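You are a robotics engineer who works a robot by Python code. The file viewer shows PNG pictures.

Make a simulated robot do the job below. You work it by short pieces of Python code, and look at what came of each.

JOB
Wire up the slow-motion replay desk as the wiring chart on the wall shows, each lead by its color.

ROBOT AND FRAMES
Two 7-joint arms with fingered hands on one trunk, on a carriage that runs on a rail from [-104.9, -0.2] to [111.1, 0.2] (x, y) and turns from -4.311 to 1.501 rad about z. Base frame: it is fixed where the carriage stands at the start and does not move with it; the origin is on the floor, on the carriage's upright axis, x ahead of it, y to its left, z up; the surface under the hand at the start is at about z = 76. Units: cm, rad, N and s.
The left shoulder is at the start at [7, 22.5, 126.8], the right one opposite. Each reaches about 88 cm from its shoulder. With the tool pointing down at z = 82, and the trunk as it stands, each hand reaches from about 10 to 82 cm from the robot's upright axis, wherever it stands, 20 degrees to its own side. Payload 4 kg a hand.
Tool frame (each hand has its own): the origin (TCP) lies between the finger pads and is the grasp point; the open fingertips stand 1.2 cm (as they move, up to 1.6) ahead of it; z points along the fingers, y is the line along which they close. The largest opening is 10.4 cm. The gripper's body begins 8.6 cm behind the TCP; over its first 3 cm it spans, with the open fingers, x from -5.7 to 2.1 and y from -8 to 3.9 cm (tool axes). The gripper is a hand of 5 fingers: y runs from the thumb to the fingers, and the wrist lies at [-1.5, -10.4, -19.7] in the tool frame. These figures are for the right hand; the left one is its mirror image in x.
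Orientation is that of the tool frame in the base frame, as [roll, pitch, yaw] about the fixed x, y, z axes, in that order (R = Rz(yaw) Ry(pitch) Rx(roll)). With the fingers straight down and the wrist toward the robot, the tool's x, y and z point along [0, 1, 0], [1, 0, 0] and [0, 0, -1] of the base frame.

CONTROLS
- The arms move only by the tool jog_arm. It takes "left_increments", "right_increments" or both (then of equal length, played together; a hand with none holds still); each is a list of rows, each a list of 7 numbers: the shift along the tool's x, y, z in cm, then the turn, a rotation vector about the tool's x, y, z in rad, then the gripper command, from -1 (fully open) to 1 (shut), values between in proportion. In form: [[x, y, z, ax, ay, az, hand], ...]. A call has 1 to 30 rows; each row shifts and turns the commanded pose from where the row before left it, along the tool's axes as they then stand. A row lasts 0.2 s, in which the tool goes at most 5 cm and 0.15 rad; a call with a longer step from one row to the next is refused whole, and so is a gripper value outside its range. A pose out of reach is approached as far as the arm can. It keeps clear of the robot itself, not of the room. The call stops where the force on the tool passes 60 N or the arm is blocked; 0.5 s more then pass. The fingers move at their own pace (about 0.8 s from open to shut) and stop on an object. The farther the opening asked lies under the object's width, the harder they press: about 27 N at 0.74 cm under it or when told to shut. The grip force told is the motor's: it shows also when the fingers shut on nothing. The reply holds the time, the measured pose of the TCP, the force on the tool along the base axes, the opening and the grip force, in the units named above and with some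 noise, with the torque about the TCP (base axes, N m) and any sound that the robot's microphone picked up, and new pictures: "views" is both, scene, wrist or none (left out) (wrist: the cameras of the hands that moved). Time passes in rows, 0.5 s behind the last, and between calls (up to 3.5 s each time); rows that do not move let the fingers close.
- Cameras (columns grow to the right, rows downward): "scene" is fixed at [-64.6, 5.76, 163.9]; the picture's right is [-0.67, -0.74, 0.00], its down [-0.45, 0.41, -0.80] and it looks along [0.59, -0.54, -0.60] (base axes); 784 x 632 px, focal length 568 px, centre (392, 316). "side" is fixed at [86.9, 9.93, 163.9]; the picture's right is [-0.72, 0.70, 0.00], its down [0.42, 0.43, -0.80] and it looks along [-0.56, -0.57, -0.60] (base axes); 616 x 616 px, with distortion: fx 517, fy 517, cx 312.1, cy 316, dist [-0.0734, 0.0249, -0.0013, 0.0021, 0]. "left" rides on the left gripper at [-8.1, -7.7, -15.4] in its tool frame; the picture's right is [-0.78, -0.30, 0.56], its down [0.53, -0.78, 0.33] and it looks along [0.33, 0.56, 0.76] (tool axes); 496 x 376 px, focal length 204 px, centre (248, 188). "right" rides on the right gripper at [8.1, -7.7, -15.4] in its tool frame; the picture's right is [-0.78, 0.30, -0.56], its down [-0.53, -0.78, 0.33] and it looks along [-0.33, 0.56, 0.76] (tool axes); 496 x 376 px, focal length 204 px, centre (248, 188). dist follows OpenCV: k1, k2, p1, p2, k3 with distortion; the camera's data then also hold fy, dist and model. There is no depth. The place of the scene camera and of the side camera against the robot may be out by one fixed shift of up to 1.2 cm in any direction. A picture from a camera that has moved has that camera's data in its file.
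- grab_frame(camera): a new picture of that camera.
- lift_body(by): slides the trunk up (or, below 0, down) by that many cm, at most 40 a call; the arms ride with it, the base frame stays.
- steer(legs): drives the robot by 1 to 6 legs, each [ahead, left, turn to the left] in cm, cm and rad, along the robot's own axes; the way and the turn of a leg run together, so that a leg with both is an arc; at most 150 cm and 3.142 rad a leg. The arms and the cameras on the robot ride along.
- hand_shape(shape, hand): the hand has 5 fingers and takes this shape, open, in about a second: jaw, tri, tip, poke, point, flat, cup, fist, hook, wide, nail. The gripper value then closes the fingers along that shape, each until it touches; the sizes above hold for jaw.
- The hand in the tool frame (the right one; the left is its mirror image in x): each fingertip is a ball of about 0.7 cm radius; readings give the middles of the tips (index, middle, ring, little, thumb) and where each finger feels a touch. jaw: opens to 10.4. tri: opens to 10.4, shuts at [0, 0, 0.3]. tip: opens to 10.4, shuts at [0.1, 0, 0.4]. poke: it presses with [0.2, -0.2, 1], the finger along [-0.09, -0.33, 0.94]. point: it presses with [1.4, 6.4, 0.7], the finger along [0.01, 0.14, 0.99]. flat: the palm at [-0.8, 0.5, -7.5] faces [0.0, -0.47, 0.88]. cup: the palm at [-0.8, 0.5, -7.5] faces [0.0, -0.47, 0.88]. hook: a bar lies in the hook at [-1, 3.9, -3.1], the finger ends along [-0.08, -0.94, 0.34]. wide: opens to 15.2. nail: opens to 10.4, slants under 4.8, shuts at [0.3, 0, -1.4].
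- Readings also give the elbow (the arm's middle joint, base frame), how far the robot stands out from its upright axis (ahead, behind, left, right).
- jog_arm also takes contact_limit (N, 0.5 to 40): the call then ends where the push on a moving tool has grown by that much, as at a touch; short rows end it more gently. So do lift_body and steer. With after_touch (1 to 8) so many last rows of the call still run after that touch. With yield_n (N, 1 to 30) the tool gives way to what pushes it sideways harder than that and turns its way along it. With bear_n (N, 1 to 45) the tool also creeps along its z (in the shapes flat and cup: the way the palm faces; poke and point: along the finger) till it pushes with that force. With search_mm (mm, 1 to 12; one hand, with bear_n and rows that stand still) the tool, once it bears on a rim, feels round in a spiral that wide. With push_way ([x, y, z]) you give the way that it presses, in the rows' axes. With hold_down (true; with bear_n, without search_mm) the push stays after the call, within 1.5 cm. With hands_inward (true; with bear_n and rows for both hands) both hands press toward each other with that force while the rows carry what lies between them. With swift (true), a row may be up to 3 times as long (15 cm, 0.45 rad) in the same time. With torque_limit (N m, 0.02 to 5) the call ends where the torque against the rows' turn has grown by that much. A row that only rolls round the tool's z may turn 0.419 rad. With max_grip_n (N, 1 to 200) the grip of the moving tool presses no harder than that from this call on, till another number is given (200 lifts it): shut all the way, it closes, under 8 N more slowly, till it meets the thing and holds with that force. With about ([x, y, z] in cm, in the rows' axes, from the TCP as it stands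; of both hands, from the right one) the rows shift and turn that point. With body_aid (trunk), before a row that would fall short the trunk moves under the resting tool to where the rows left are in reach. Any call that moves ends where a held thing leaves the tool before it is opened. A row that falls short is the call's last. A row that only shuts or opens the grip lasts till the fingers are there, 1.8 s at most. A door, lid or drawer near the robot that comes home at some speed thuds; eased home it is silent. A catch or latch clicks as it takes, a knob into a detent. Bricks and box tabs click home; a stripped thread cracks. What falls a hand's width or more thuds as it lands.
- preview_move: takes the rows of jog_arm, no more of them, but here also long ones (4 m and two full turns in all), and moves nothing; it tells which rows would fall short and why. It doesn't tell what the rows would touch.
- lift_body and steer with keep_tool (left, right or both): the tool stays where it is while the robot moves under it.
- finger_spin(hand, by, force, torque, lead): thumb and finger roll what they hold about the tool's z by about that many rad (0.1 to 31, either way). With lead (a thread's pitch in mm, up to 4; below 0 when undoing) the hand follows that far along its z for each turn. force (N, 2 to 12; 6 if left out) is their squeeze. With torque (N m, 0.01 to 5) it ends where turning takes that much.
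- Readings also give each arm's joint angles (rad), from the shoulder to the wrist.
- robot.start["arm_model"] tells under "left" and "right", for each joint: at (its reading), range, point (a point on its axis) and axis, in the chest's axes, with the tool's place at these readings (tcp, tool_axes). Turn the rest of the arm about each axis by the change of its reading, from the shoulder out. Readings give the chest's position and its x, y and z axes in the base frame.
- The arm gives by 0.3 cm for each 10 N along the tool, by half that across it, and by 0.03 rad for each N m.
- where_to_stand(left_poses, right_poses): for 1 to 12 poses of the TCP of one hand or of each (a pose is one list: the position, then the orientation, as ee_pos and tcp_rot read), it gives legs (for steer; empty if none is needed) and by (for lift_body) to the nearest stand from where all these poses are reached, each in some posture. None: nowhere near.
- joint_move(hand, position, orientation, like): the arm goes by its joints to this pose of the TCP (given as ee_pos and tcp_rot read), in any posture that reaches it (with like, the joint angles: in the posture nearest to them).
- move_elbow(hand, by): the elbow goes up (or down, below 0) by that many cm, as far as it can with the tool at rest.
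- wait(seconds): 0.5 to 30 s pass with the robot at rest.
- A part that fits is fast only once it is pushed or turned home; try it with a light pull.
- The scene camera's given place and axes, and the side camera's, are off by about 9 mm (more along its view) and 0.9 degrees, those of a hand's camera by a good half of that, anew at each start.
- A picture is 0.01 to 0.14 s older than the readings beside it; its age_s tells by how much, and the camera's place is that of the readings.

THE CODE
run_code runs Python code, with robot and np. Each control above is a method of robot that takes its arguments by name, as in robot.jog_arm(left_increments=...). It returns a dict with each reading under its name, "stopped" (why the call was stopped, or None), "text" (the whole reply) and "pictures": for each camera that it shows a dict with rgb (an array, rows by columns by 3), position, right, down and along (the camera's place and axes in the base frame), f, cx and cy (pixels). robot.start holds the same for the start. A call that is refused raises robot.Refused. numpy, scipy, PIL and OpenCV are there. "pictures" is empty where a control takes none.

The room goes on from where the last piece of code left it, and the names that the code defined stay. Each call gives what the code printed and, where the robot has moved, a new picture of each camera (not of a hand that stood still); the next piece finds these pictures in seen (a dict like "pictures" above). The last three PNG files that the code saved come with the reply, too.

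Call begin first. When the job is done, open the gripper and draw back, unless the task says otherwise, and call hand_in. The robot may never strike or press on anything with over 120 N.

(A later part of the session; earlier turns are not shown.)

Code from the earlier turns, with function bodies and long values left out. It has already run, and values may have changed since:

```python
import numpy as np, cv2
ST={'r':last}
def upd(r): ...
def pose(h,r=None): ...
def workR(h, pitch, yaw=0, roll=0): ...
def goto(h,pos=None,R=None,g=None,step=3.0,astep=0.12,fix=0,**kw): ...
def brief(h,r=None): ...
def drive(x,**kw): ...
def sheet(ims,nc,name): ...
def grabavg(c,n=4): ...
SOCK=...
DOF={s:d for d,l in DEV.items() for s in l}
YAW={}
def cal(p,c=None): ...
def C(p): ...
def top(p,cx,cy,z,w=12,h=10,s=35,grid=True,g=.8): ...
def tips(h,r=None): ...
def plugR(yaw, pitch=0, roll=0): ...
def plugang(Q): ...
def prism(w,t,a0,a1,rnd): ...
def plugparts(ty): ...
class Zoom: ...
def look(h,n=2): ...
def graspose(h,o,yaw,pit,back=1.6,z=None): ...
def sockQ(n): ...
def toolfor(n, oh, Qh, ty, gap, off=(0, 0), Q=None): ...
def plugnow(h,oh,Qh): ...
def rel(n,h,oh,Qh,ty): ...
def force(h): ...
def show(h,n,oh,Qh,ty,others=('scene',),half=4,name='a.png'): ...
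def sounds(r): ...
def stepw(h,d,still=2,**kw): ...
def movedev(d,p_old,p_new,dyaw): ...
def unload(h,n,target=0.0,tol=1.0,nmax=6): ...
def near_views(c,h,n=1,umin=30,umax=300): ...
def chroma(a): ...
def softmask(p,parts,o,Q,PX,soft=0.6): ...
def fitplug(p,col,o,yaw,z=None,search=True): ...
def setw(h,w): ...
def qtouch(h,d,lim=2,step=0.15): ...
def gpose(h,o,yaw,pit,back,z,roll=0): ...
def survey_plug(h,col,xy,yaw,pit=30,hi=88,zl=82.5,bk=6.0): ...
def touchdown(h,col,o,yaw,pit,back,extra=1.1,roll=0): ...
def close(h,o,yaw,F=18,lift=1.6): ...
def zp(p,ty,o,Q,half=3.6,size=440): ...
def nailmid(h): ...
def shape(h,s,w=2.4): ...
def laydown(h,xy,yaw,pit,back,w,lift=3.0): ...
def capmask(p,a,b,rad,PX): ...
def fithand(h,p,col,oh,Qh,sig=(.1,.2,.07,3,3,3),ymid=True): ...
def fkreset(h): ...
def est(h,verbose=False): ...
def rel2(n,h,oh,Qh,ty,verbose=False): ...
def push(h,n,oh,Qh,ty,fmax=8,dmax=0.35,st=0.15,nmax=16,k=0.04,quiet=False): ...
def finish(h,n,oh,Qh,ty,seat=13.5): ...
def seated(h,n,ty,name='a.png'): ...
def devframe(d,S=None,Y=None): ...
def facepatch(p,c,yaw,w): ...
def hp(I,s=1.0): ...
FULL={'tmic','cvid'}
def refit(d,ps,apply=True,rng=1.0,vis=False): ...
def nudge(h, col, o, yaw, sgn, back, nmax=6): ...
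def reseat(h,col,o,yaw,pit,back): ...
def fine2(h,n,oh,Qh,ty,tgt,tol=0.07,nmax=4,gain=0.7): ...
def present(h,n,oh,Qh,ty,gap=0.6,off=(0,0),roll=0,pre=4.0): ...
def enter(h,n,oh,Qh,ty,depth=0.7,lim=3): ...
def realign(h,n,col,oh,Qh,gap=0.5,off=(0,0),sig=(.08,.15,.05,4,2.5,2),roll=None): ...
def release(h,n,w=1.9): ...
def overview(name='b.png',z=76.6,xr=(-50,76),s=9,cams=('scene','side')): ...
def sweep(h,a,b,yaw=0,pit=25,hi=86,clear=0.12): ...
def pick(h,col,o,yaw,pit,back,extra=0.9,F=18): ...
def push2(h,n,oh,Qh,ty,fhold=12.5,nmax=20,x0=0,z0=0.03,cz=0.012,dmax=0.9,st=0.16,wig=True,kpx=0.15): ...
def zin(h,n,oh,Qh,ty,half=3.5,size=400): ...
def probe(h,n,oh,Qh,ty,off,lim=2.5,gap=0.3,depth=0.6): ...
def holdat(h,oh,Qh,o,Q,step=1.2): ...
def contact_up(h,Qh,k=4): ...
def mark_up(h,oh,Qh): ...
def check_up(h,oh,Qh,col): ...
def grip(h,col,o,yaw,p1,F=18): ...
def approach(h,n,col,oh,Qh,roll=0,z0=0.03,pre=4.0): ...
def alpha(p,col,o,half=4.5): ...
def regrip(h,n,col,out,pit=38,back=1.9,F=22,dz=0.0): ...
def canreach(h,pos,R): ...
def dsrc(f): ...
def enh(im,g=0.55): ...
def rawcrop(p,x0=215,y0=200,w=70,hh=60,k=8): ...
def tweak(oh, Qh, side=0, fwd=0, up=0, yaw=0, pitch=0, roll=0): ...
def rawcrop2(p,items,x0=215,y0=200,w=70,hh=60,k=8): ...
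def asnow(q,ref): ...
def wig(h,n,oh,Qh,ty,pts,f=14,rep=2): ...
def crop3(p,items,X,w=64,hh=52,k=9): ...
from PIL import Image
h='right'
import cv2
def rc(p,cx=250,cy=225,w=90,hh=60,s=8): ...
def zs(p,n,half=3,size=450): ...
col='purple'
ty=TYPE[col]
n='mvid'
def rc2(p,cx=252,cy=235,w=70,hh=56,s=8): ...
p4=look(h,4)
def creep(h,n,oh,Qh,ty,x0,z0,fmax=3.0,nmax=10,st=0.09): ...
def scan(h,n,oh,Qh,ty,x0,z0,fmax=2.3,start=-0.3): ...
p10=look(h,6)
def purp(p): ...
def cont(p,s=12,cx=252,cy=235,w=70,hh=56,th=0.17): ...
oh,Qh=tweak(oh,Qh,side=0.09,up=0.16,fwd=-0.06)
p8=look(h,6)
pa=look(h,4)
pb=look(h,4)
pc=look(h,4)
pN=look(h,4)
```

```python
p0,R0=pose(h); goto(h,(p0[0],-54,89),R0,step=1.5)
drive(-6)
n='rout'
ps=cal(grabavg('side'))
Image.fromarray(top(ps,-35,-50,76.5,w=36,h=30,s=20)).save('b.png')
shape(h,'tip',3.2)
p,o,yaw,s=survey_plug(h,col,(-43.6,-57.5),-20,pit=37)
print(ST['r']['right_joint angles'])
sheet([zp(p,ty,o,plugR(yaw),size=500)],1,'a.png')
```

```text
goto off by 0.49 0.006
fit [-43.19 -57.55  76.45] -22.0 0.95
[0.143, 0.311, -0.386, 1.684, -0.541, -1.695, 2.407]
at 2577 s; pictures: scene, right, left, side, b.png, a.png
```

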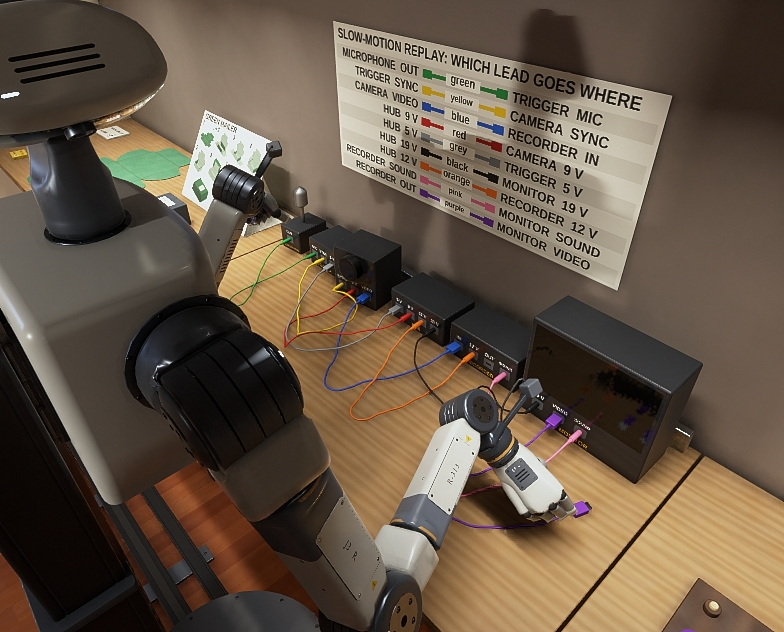

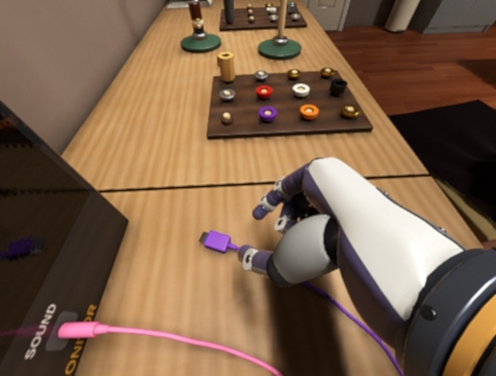

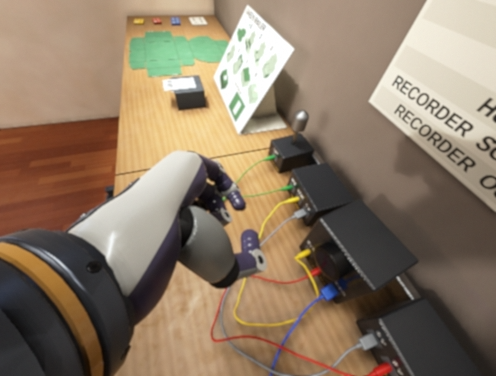

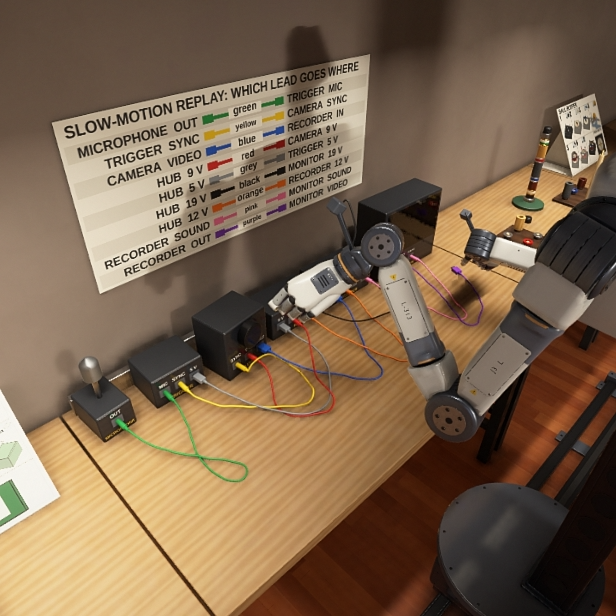

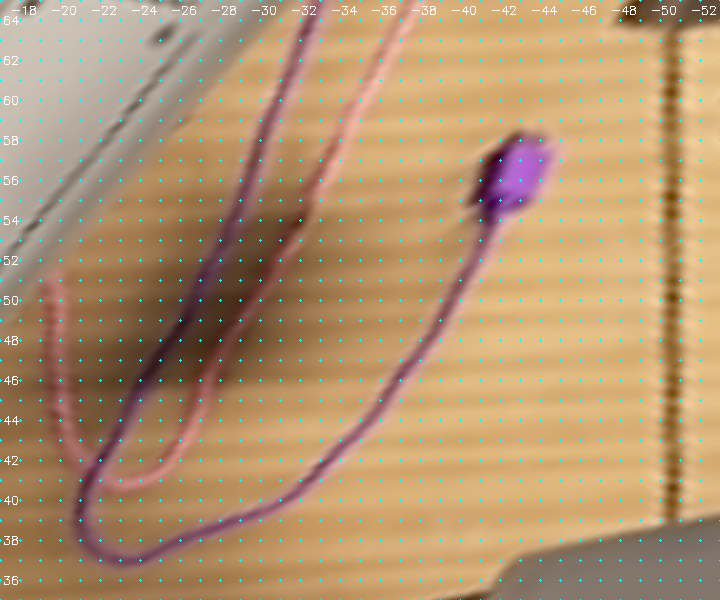

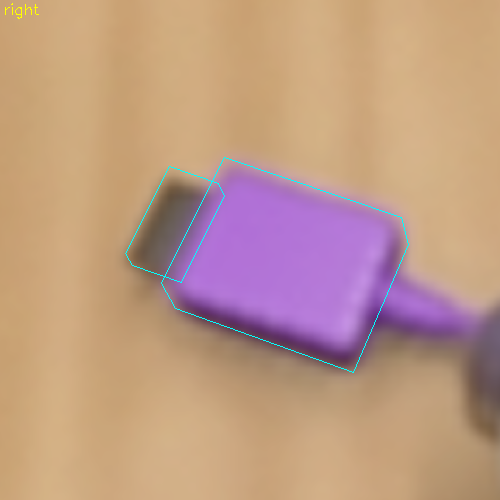

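```python
p1=touchdown(h,col,o,yaw,37,1.6,extra=0.9)
o1,yaw1,s1=fitplug(p1,col,o,yaw); print(o1,yaw1,s1)
tp=tips(h)[[0,4]]
if tp[:,2].max()<77.15 and np.linalg.norm(o1-o)<0.4:
    oh0,Qh0,p2,p3=close(h,o1,yaw1,22)
    print(oh0,Qh0)
    sheet([rc2(p1),rc2(p2),rc2(p3),rc2(p4)],2,'a.png')
    sheet([zp(p3,ty,*plugnow(h,oh0,Qh0),size=400)],1,'b.png')
```

```text
touch True [None, None, None, None, [-0.5, -2.43, 1.06]] tips rel [[-2.16, -1.7, 0.45], [2.23, -1.7, 0.55]] z [76.9 77. ] q [0.264, 0.248, -0.387, 1.349, -0.557, -1.539, 2.51]
[-43.23 -57.39  76.45] -22.295356148028915 0.9715717653896476
shut w 1.56 5.3 [[-0.05, 1.01, 0.65], None, None, None, [-0.1, -1.49, 0.63]]
held w 1.55 10.3 [[-0.02, 0.92, 0.48], None, None, None, [0.08, -1.23, 0.33]] [0.02, 1.34, 0.36] [0.01, -1.83, 0.31]
[1.06 0.23 1.67] [[ 0.    0.8   0.61]
 [-1.    0.    0.  ]
 [ 0.    0.61 -0.8 ]]
at 2589 s; pictures: scene, right, side, a.png, b.png
```

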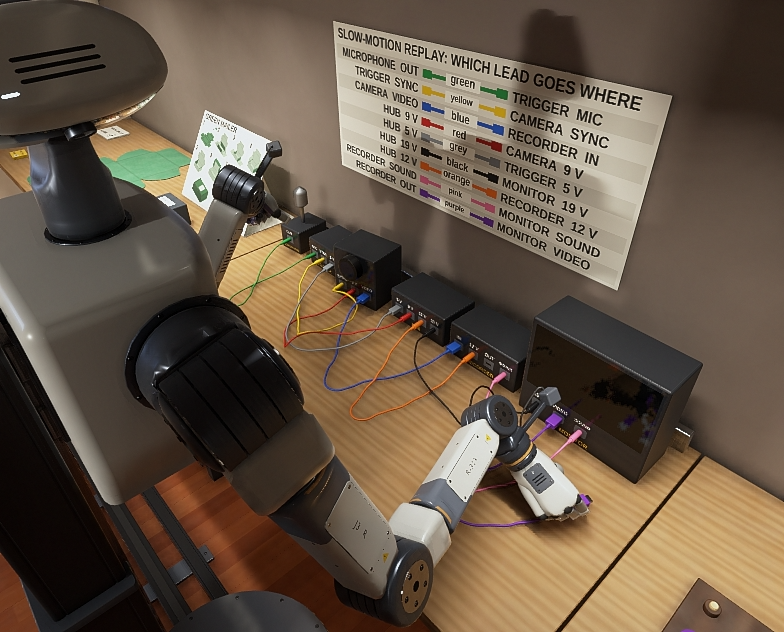

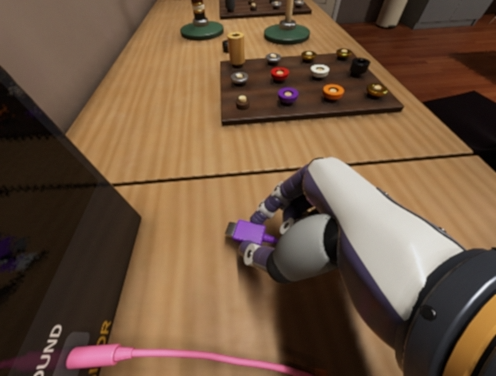

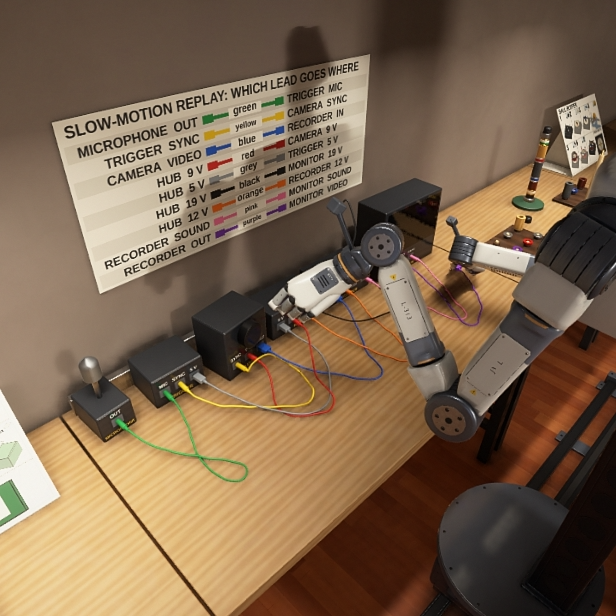

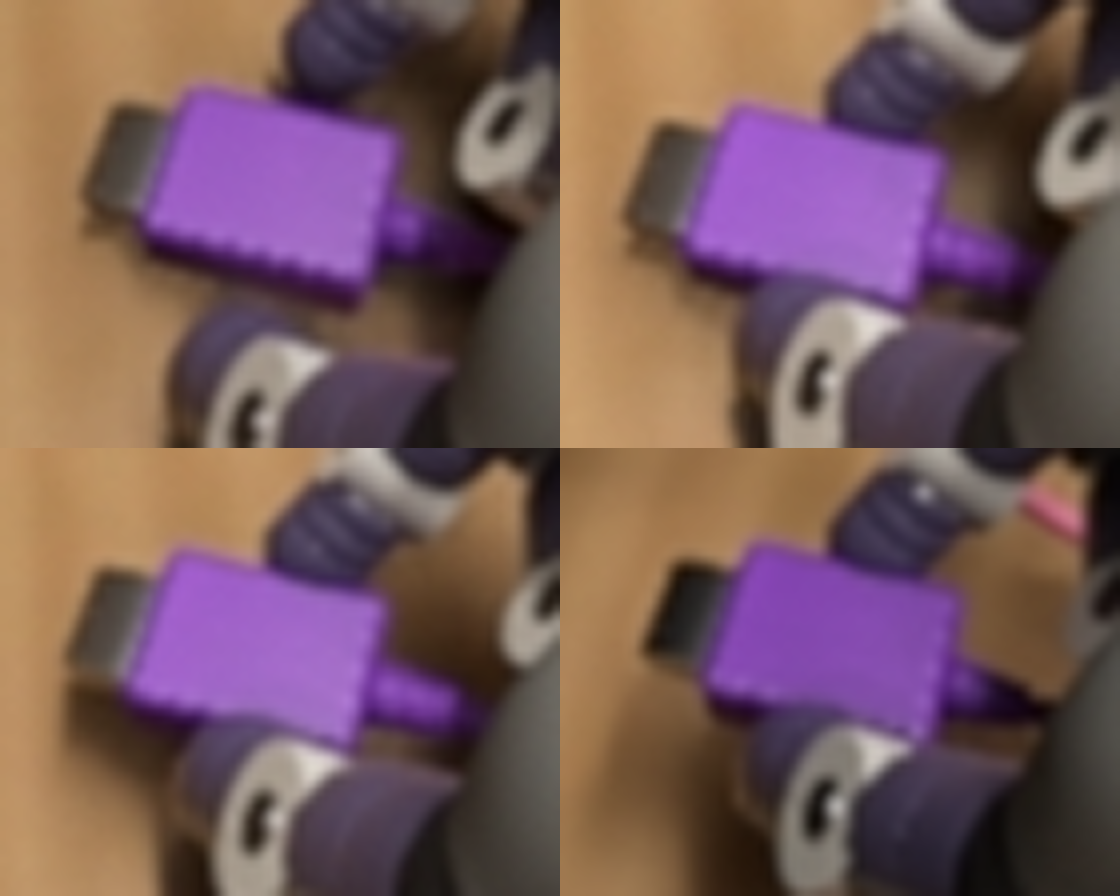

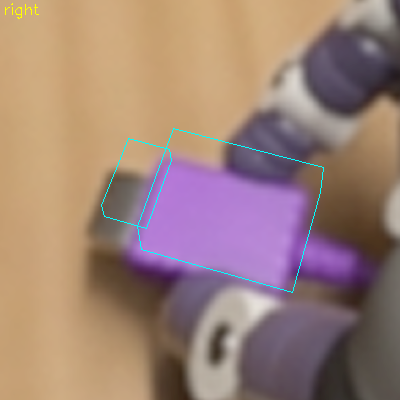

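```python
ohS,QhS=oh.copy(),Qh.copy(); pS=p8   # model and picture that worked for the first purple plug
oh,Qh=tweak(oh0,Qh0,side=0.42,fwd=0.12)
p0,R0=pose(h)
goto(h,(p0[0],p0[1],85.0),R0,step=0.8)
r=goto(h,(-33,-50,86),workR(h,37,-10),step=1.0,astep=0.05); brief(h)
r=drive(12)
brief(h)
pk=look(h,3)
sheet([rc2(p3),rc2(pk)],2,'a.png')
```

```text
ee_pos: [-33.09, -49.99, 85.99] | tcp_rot: [-3.141, -0.644, -1.745] | wrist_force: [-1.0, -0.1, 0.1] | moment: [0.0, 0.0, 0.03] | gripper_width: 1.55 | grip_force: 10.4 | touch: [[-0.01, 0.91, 0.41], -, -, -, [0.11, -1.19, 0.22]] | joint angles: [0.113, 0.262, -0.506, 1.861, -0.607, -1.773, 2.304]
ee_pos: [-15.15, -49.97, 86.0] | tcp_rot: [-3.139, -0.644, -1.747] | wrist_force: [-0.3, 0.0, -0.5] | moment: [-0.01, 0.0, 0.02] | gripper_width: 1.51 | grip_force: 10.2 | touch: [[-0.02, 0.84, 0.35], -, -, -, [0.14, -1.18, 0.23]] | joint angles: [0.113, 0.262, -0.506, 1.861, -0.607, -1.772, 2.304]
at 2597 s; pictures: scene, right, left, side, a.png
```

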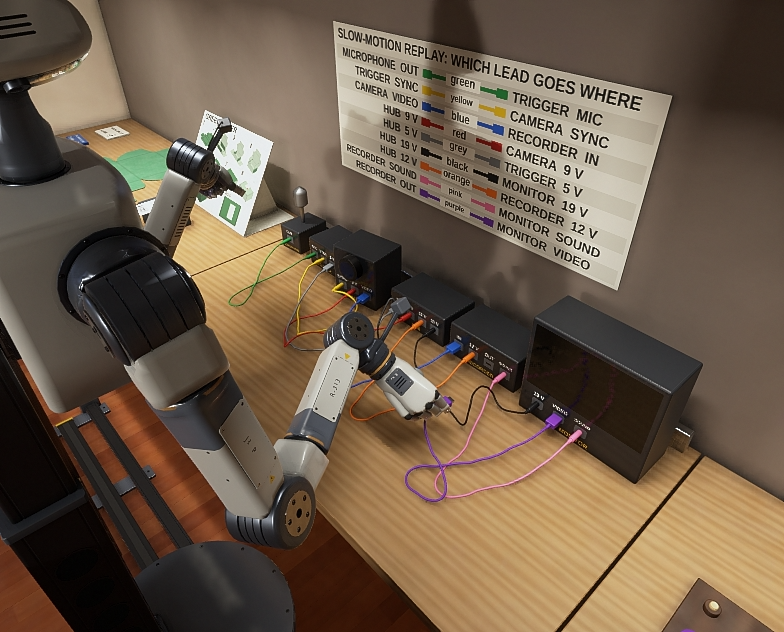

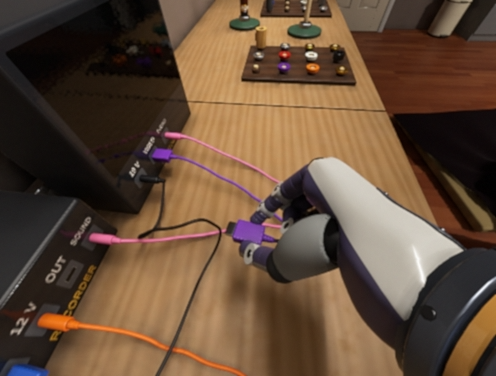

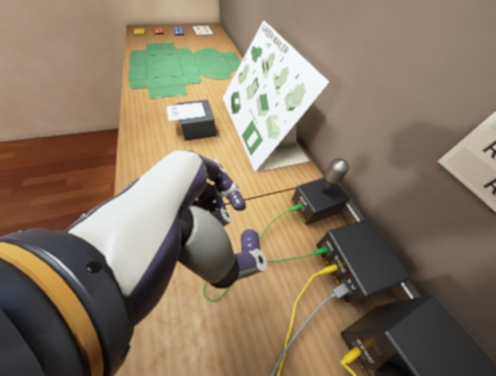

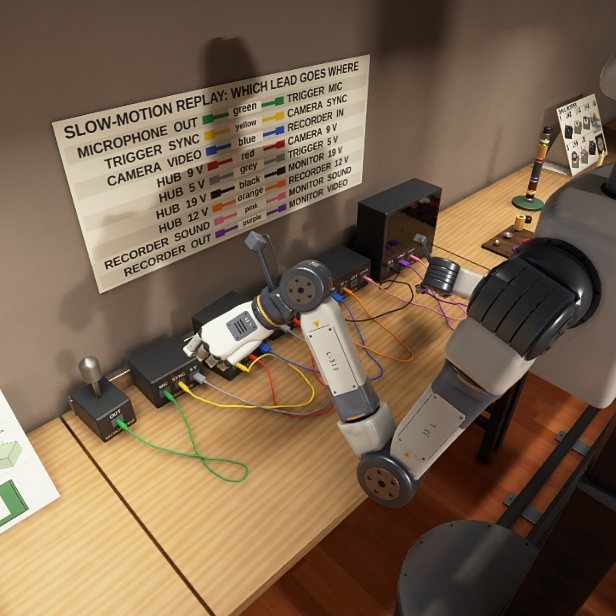

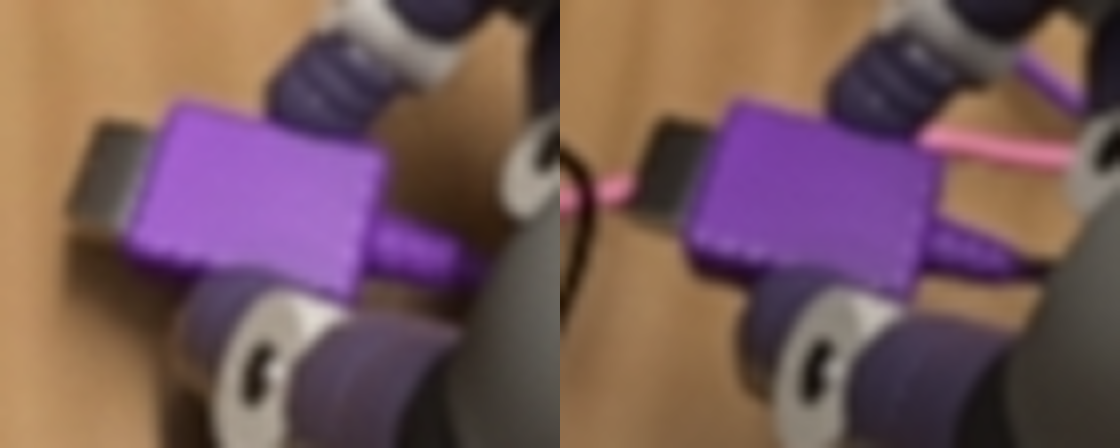

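```python
r=drive(17.5)
Q=plugR(YAW[DOF[n]],0,0); print(YAW[DOF[n]],SOCK[n])
t,R=toolfor(n,oh,Qh,ty,10,(0,3.5),Q)
r=goto(h,t,R,step=0.8,astep=0.05); 
upd(robot.wait(seconds=0.5)); pa=look(h,5)
t,R=toolfor(n,oh,Qh,ty,5,(0,1.0),Q)
r=goto(h,t,R,step=0.6,astep=0.05,contact_limit=4)
upd(robot.wait(seconds=0.5)); brief(h); print(ST['r']['right_fingertips'][0],ST['r']['right_fingertips'][4])
pb=look(h,6)
im=rc(pb,252,235,70,56,12).copy()
cv2.drawContours(im,[cont(p3)],-1,(0,255,0),1); cv2.drawContours(im,[cont(pb)],-1,(255,255,0),1); cv2.drawContours(im,[cont(p10)],-1,(0,255,255),1)
Image.fromarray(im).save('a.png')
sheet([enh(Zoom(pa,SOCK[n],2.5,400).sock(n).im),enh(Zoom(pb,SOCK[n],2.5,400).sock(n).im),zp(pb,ty,*plugnow(h,oh,Qh),size=400)],3,'b.png')
```

```text
0.1427144314339765 [ -9.85 -70.5   79.74]
ee_pos: [-10.17, -62.81, 81.48] | tcp_rot: [3.138, -0.649, -1.563] | wrist_force: [-0.3, 0.3, -0.2] | mean force: [-0.29, 0.12, -0.27] | moment: [-0.01, 0.01, -0.01] | gripper_width: 1.51 | grip_force: 9.7 | touch: [[-0.02, 0.84, 0.36], -, -, -, [0.06, -1.23, 0.27]] | joint angles: [0.37, 0.229, -0.515, 1.381, -0.49, -1.398, 2.276]
[0.02, 1.34, 0.36] [0.01, -1.83, 0.31]
at 2606 s; pictures: scene, right, left, side, a.png, b.png
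```

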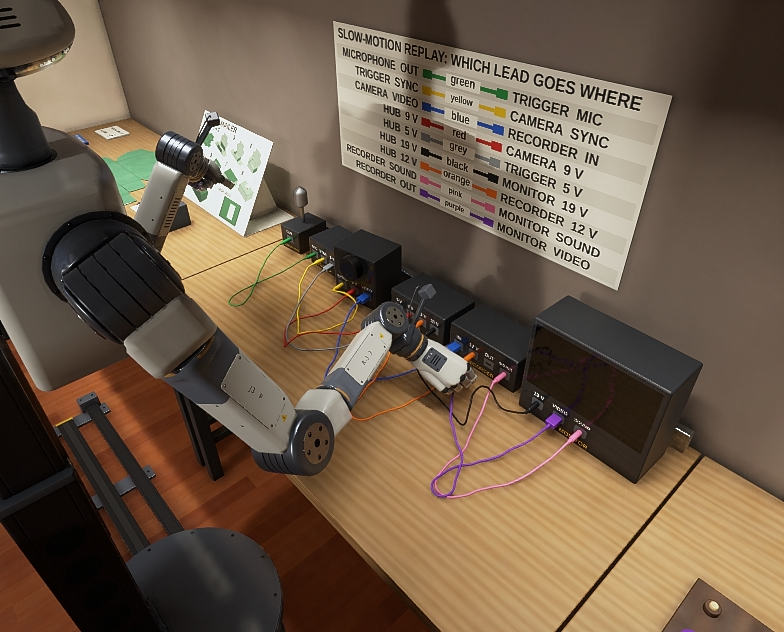

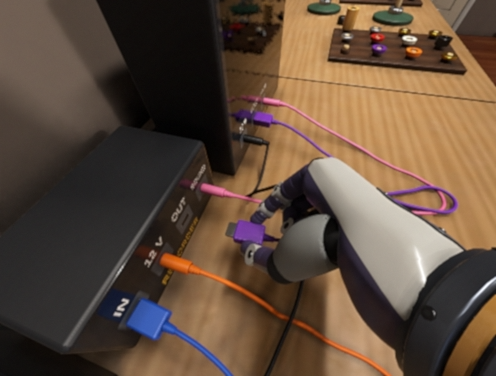

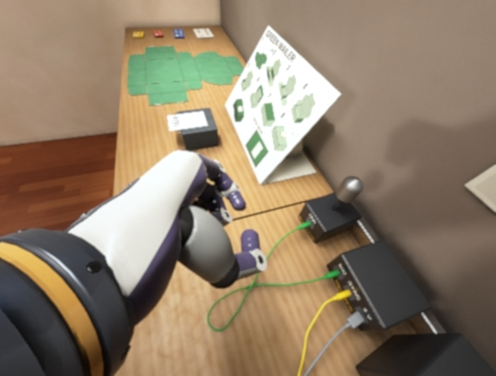

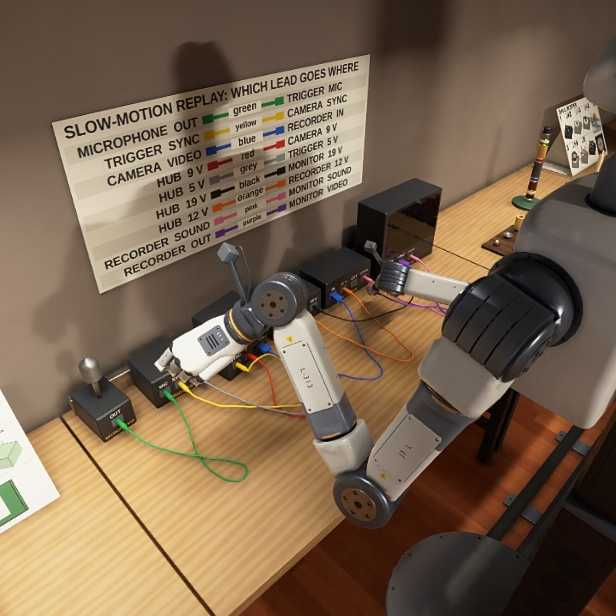

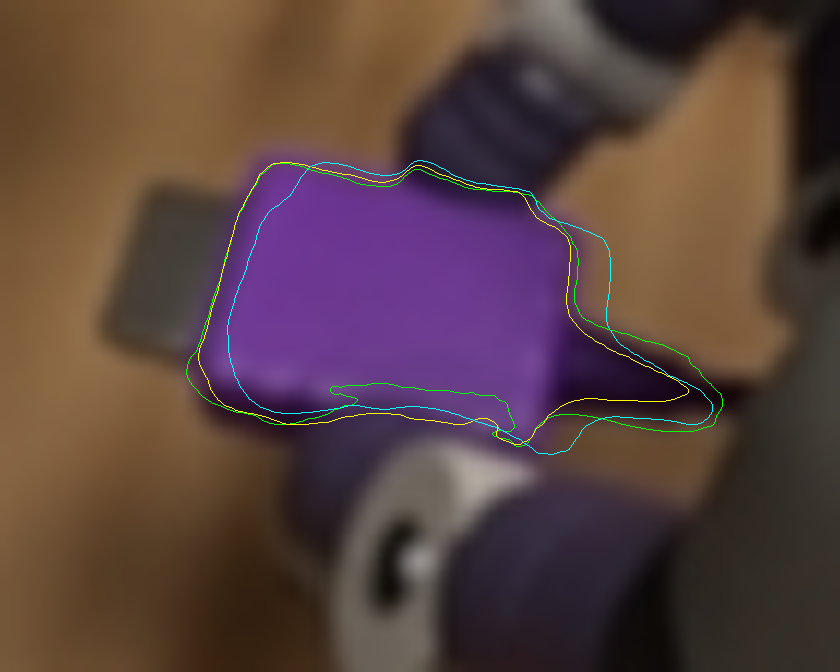

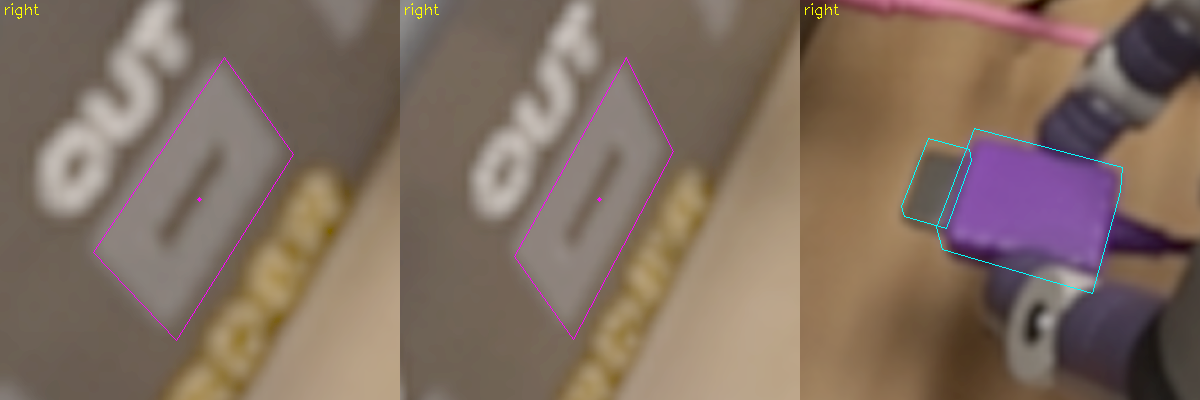

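```python
oh,Qh=tweak(oh,Qh,side=0.06,up=-0.05); print(oh)
ok=present(h,n,oh,Qh,ty,gap=0.9,off=(-0.06,-0.02),roll=0,pre=2.0)
if ok:
    upd(robot.wait(seconds=0.5))
    p8=look(h,6); print(rel2(n,h,oh,Qh,ty),ST['r']['right_fingertips'][0],ST['r']['right_fingertips'][4])
    X=(SOCK[n]+plugnow(h,oh,Qh)[0])/2
    z=Zoom(p8,X,2.2,700); z.im=enh(z.im); z.sock(n).plug(ty,*plugnow(h,oh,Qh)); Image.fromarray(z.im).save('a.png')
    m=scan(h,n,oh,Qh,ty,-0.06,-0.02,fmax=2.8,start=-0.25)
    pa=look(h,4); sheet([rc2(p8),rc2(pa)],2,'b.png')
```

```text
[ 1.12 -0.25  1.78]
presented [-0.11 -0.96 -0.02] [0.14 0.23 0.05] q [0.476, 0.175, -0.508, 1.175, -0.497, -1.3, 2.3] [[-0.02, 0.92, 0.48], None, None, None, [0.11, -1.22, 0.31]]
[-0.1  -0.95 -0.02] [0.06, 1.3, 0.53] [0.1, -1.7, 0.29]
scan (-0.06, -0.02) at [-0.07 -0.05] depth 0.06 F [-0.1 -2.9  0.1] 3
at 2619 s; pictures: scene, right, side, a.png, b.png
```

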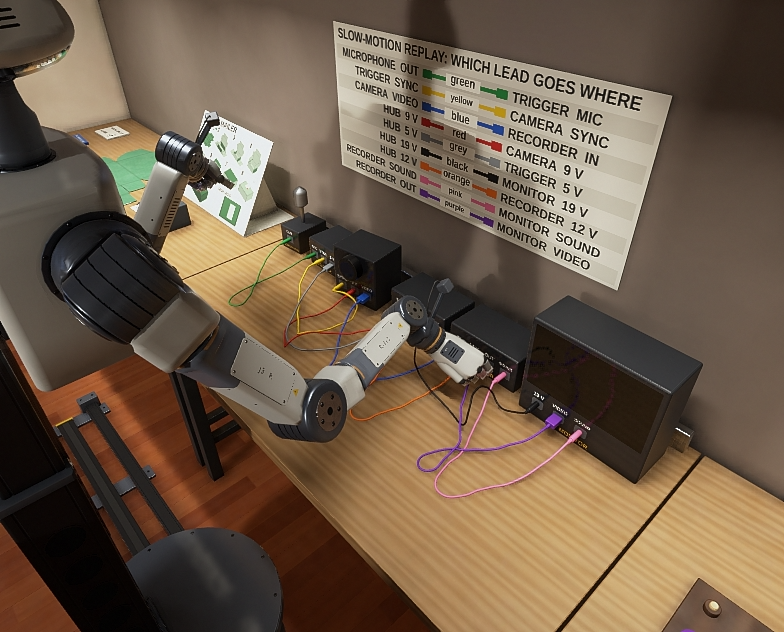

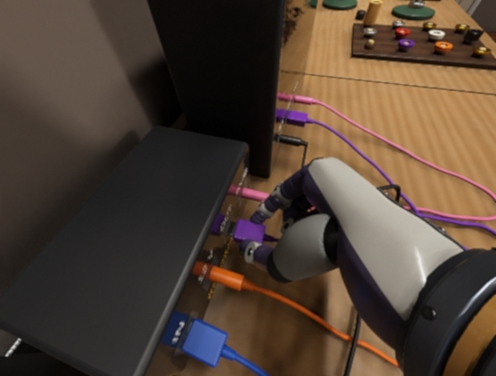

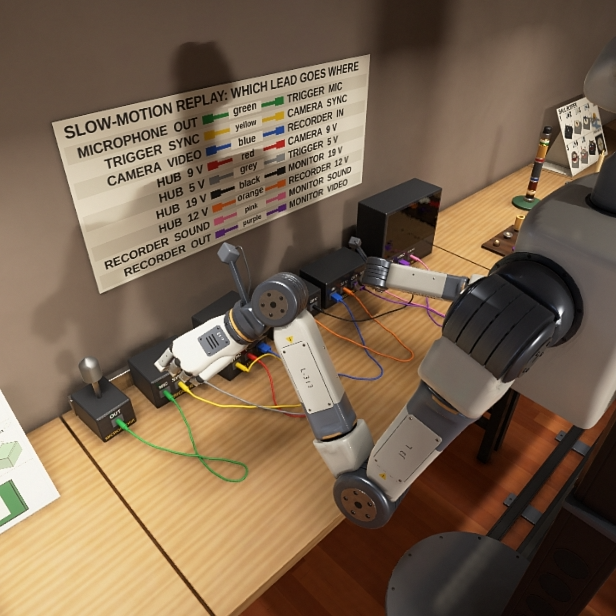

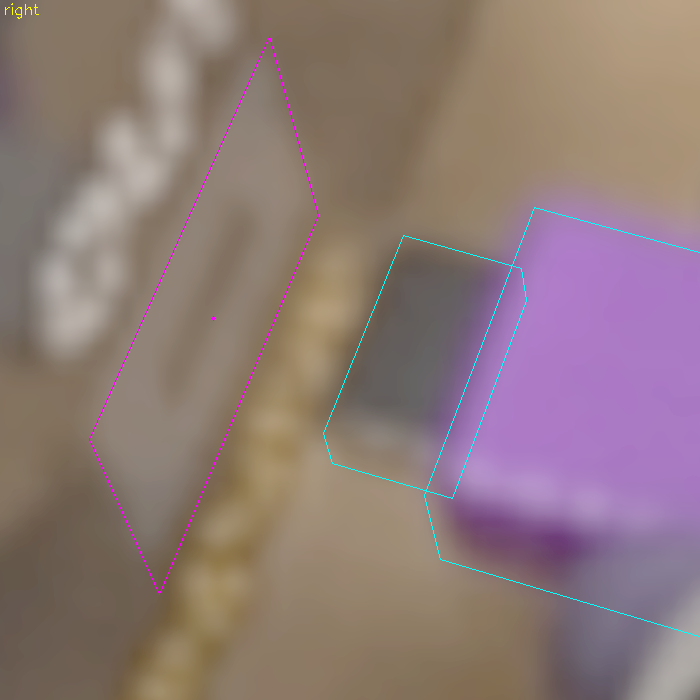

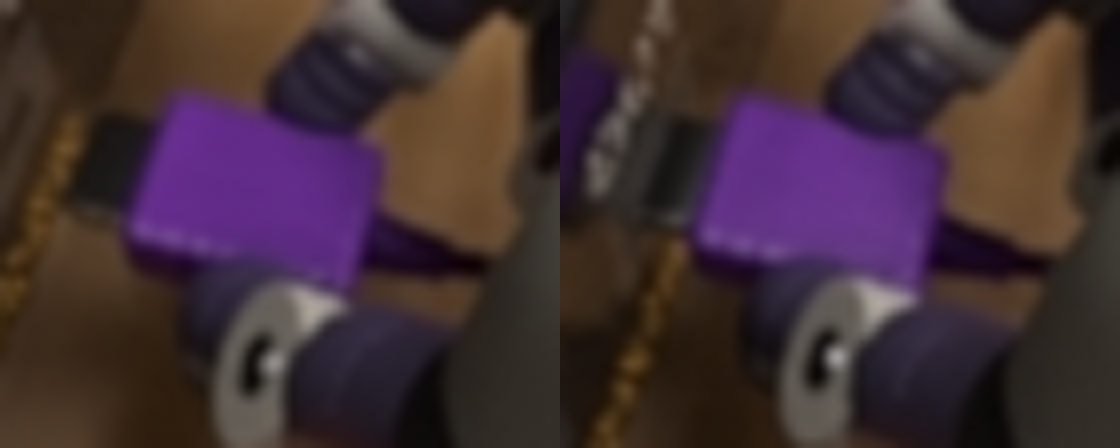

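```python
for x0,z0 in [(0.04,-0.03),(0.0,-0.2),(0.05,0.14)]:
    m=scan(h,n,oh,Qh,ty,x0,z0,fmax=2.6,start=-0.2)
    if m>0.2: break
brief(h); print(ST['r']['right_fingertips'][0],ST['r']['right_fingertips'][4])
pb=look(h,4); sheet([rc2(pa),rc2(pb)],2,'b.png')
```

```text
scan (0.04, -0.03) at [0.05 0.01] depth -0.00 F [ 0.6 -5.   0.5] 4
scan (0.0, -0.2) at [ 0.08 -0.24] depth -0.02 F [-0.  -3.3  0.3] 3
scan (0.05, 0.14) at [0.01 0.22] depth 0.19 F [-0.9 -3.7  1.1] 3
ee_pos: [-9.99, -68.12, 80.66] | tcp_rot: [-3.141, -0.653, -1.569] | wrist_force: [-0.9, 2.6, 1.5] | mean force: [-0.95, 3.67, 1.12] | moment: [-0.04, 0.03, -0.04] | gripper_width: 1.26 | grip_force: 22.0 | touch: [[0.01, 1.05, 0.42], -, -, -, [0.09, -1.07, 0.33]] | joint angles: [0.525, 0.159, -0.518, 1.103, -0.492, -1.285, 2.309]
[0.03, 1.28, 0.38] [0.1, -1.6, 0.32]
at 2647 s; pictures: scene, side, b.png
```

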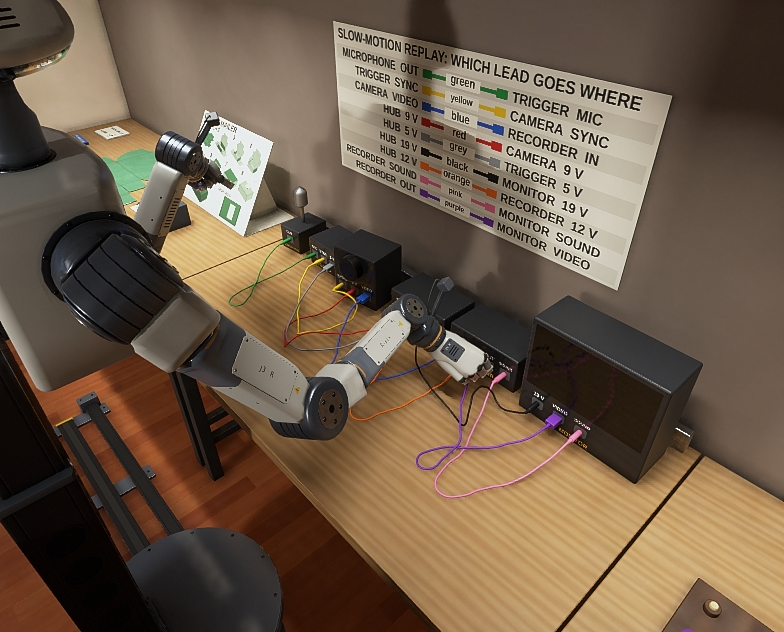

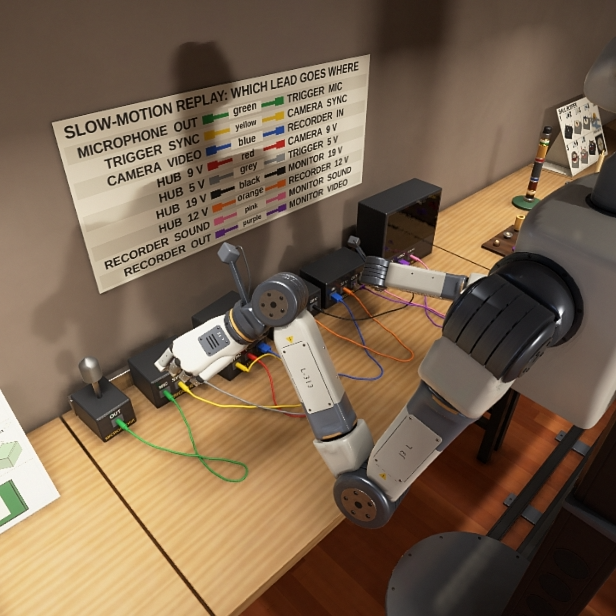

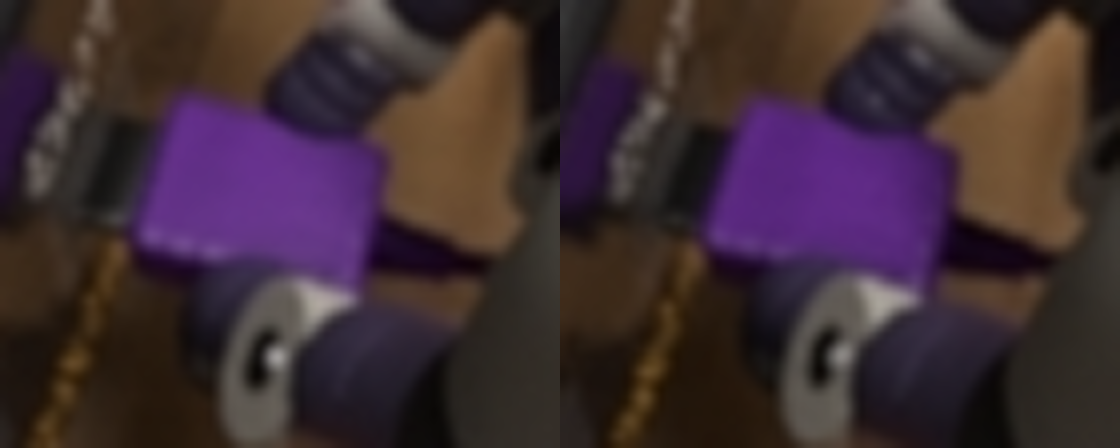

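```python
oh,Qh=tweak(oh,Qh,fwd=-0.1)
s=push2(h,n,oh,Qh,ty,fhold=7.5,wig=False,x0=-0.08,z0=0.18,nmax=6,cz=-0.004,st=0.12)
brief(h)
pc=look(h,4); sheet([rc2(pb),rc2(pc)],2,'b.png')
```

```text
[0.04 0.31 0.11|-0.4 -3.8 1.3] [0.00 0.39 0.14|-0.3 -5.9 1.4] [-0.04 0.39 0.22|-0.5 -6.3 1.0] [-0.01 0.48 0.24|-1.0 -7.7 1.4] w 1.26 22.3
ee_pos: [-10.18, -68.35, 80.72] | tcp_rot: [-3.141, -0.65, -1.57] | wrist_force: [-1.5, 8.5, 1.1] | mean force: [-0.99, 7.73, 1.41] | moment: [0.01, -0.01, 0.02] | gripper_width: 1.26 | grip_force: 22.3 | touch: [[0.02, 0.99, 0.33], -, -, -, [0.01, -1.07, 0.34]] | joint angles: [0.532, 0.157, -0.517, 1.091, -0.49, -1.281, 2.307]
at 2651 s; pictures: scene, side, b.png
```

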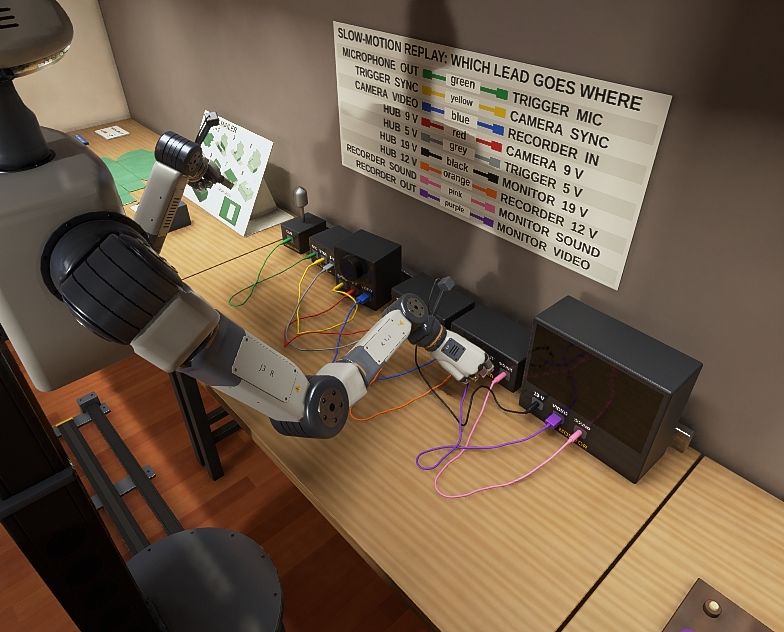

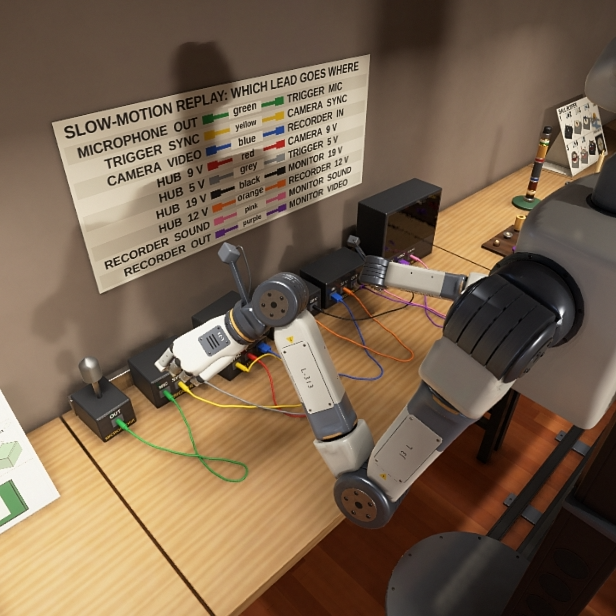

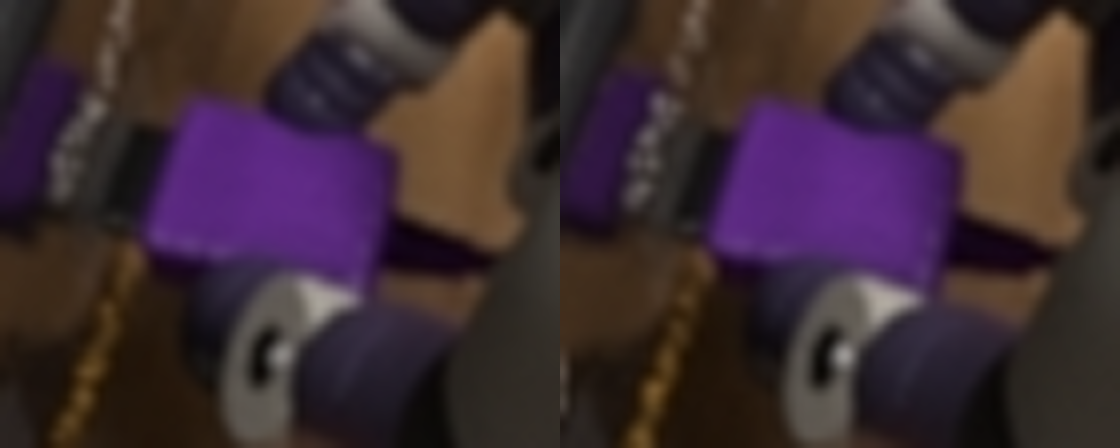

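```python
s=push2(h,n,oh,Qh,ty,fhold=13,wig=False,x0=-0.08,z0=0.18,nmax=10,cz=0,st=0.14)
brief(h)
pd=look(h,4); sheet([rc2(pc),rc2(pd)],2,'b.png')
```

```text
[0.00 0.55 0.26|-0.2 -9.3 1.5] [-0.08 0.66 0.29|0.1 -11.0 2.0] [0.05 0.87 0.15|-0.7 -10.0 1.7] [0.04 0.88 0.07|0.8 -10.4 2.0]['heard: snap'] w 1.26 22.3
ee_pos: [-10.12, -68.71, 80.6] | tcp_rot: [3.14, -0.649, -1.569] | wrist_force: [0.5, 9.8, 2.1] | mean force: [0.8, 10.42, 1.96] | moment: [0.02, 0.03, -0.01] | gripper_width: 1.26 | grip_force: 22.3 | touch: [[-0.01, 0.93, 0.38], -, -, -, [0.15, -1.2, 0.29]] | joint angles: [0.548, 0.148, -0.517, 1.058, -0.492, -1.269, 2.309] | heard: snap
at 2655 s; pictures: scene, right, side, b.png
```

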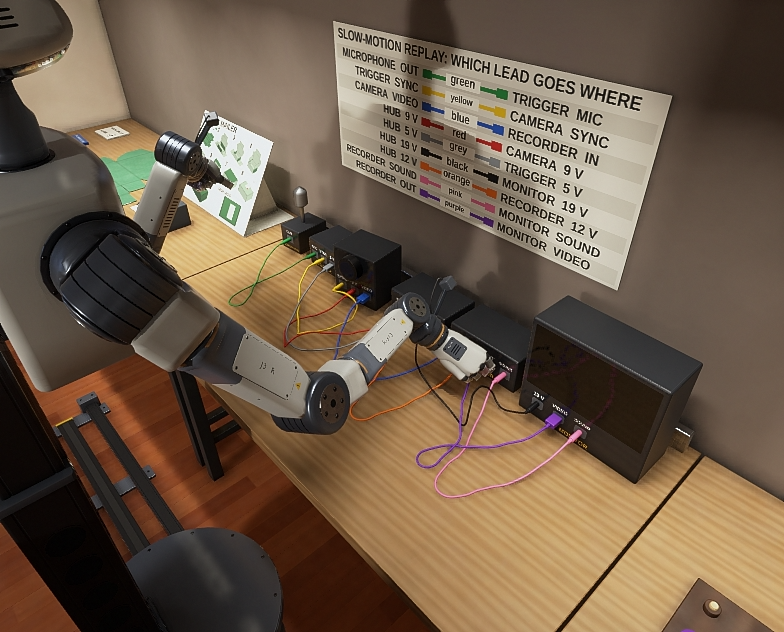

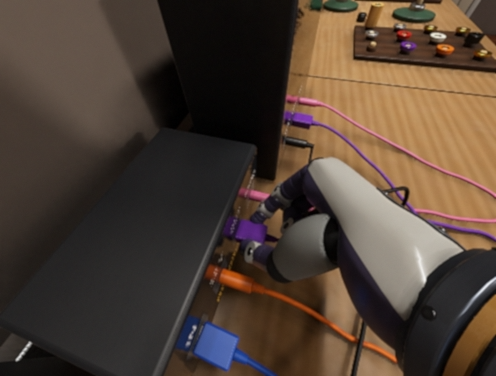

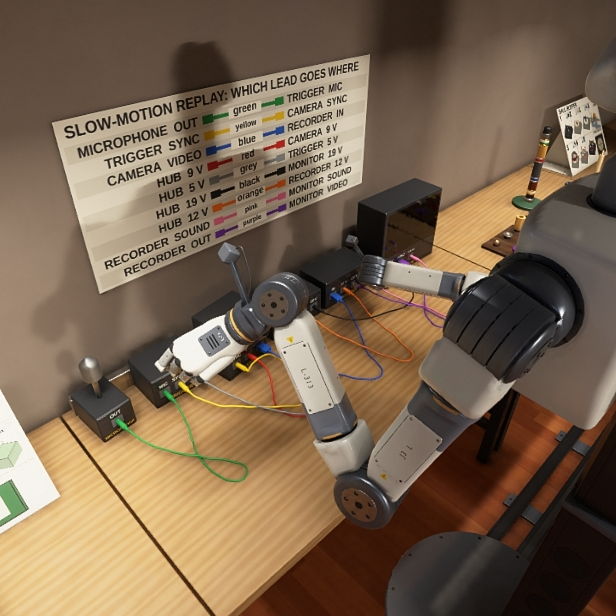

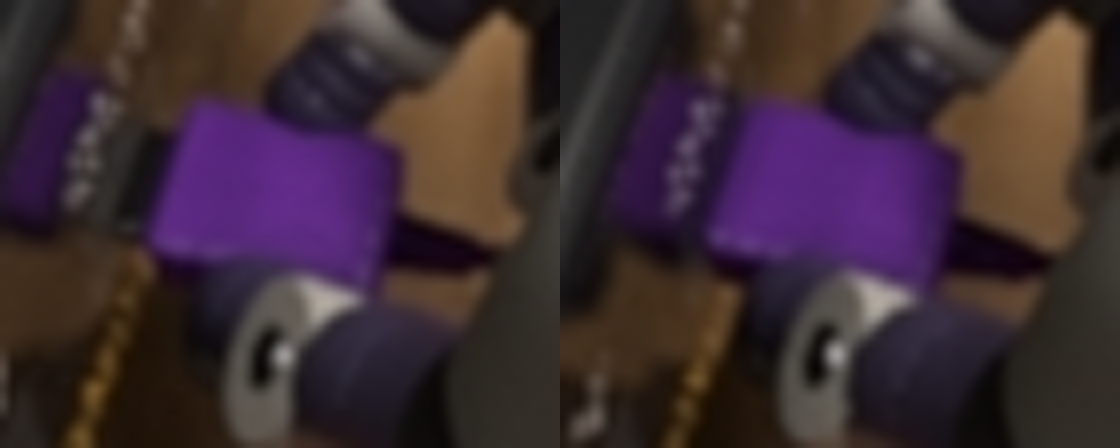

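```python
finish(h,n,oh,Qh,ty,seat=12.5)
brief(h)
pN=look(h,4)
sheet([enh(Zoom(pN,SOCK[k],4,400).im) for k in ('rin','r12','rout','rsnd')],2,'a.png')
print(len(FULL))
```

```text
[0.04 1.01 0.09|-0.0 -11.7 1.5] [-0.04 1.07 0.14|0.5 -14.8 1.3] w 1.26 22.2
pull test [ 0.32  3.12 -1.11] moved -0.11 depth 0.73 [] [-0.03  0.02  0.61]
ee_pos: [-10.14, -62.05, 85.82] | tcp_rot: [3.138, -0.651, -1.568] | wrist_force: [0.1, -0.8, 0.6] | moment: [-0.03, 0.03, -0.01] | gripper_width: 2.79 | grip_force: 0.0 | joint angles: [0.365, 0.246, -0.489, 1.527, -0.471, -1.504, 2.196]
18
at 2671 s; pictures: scene, right, side, a.png
```

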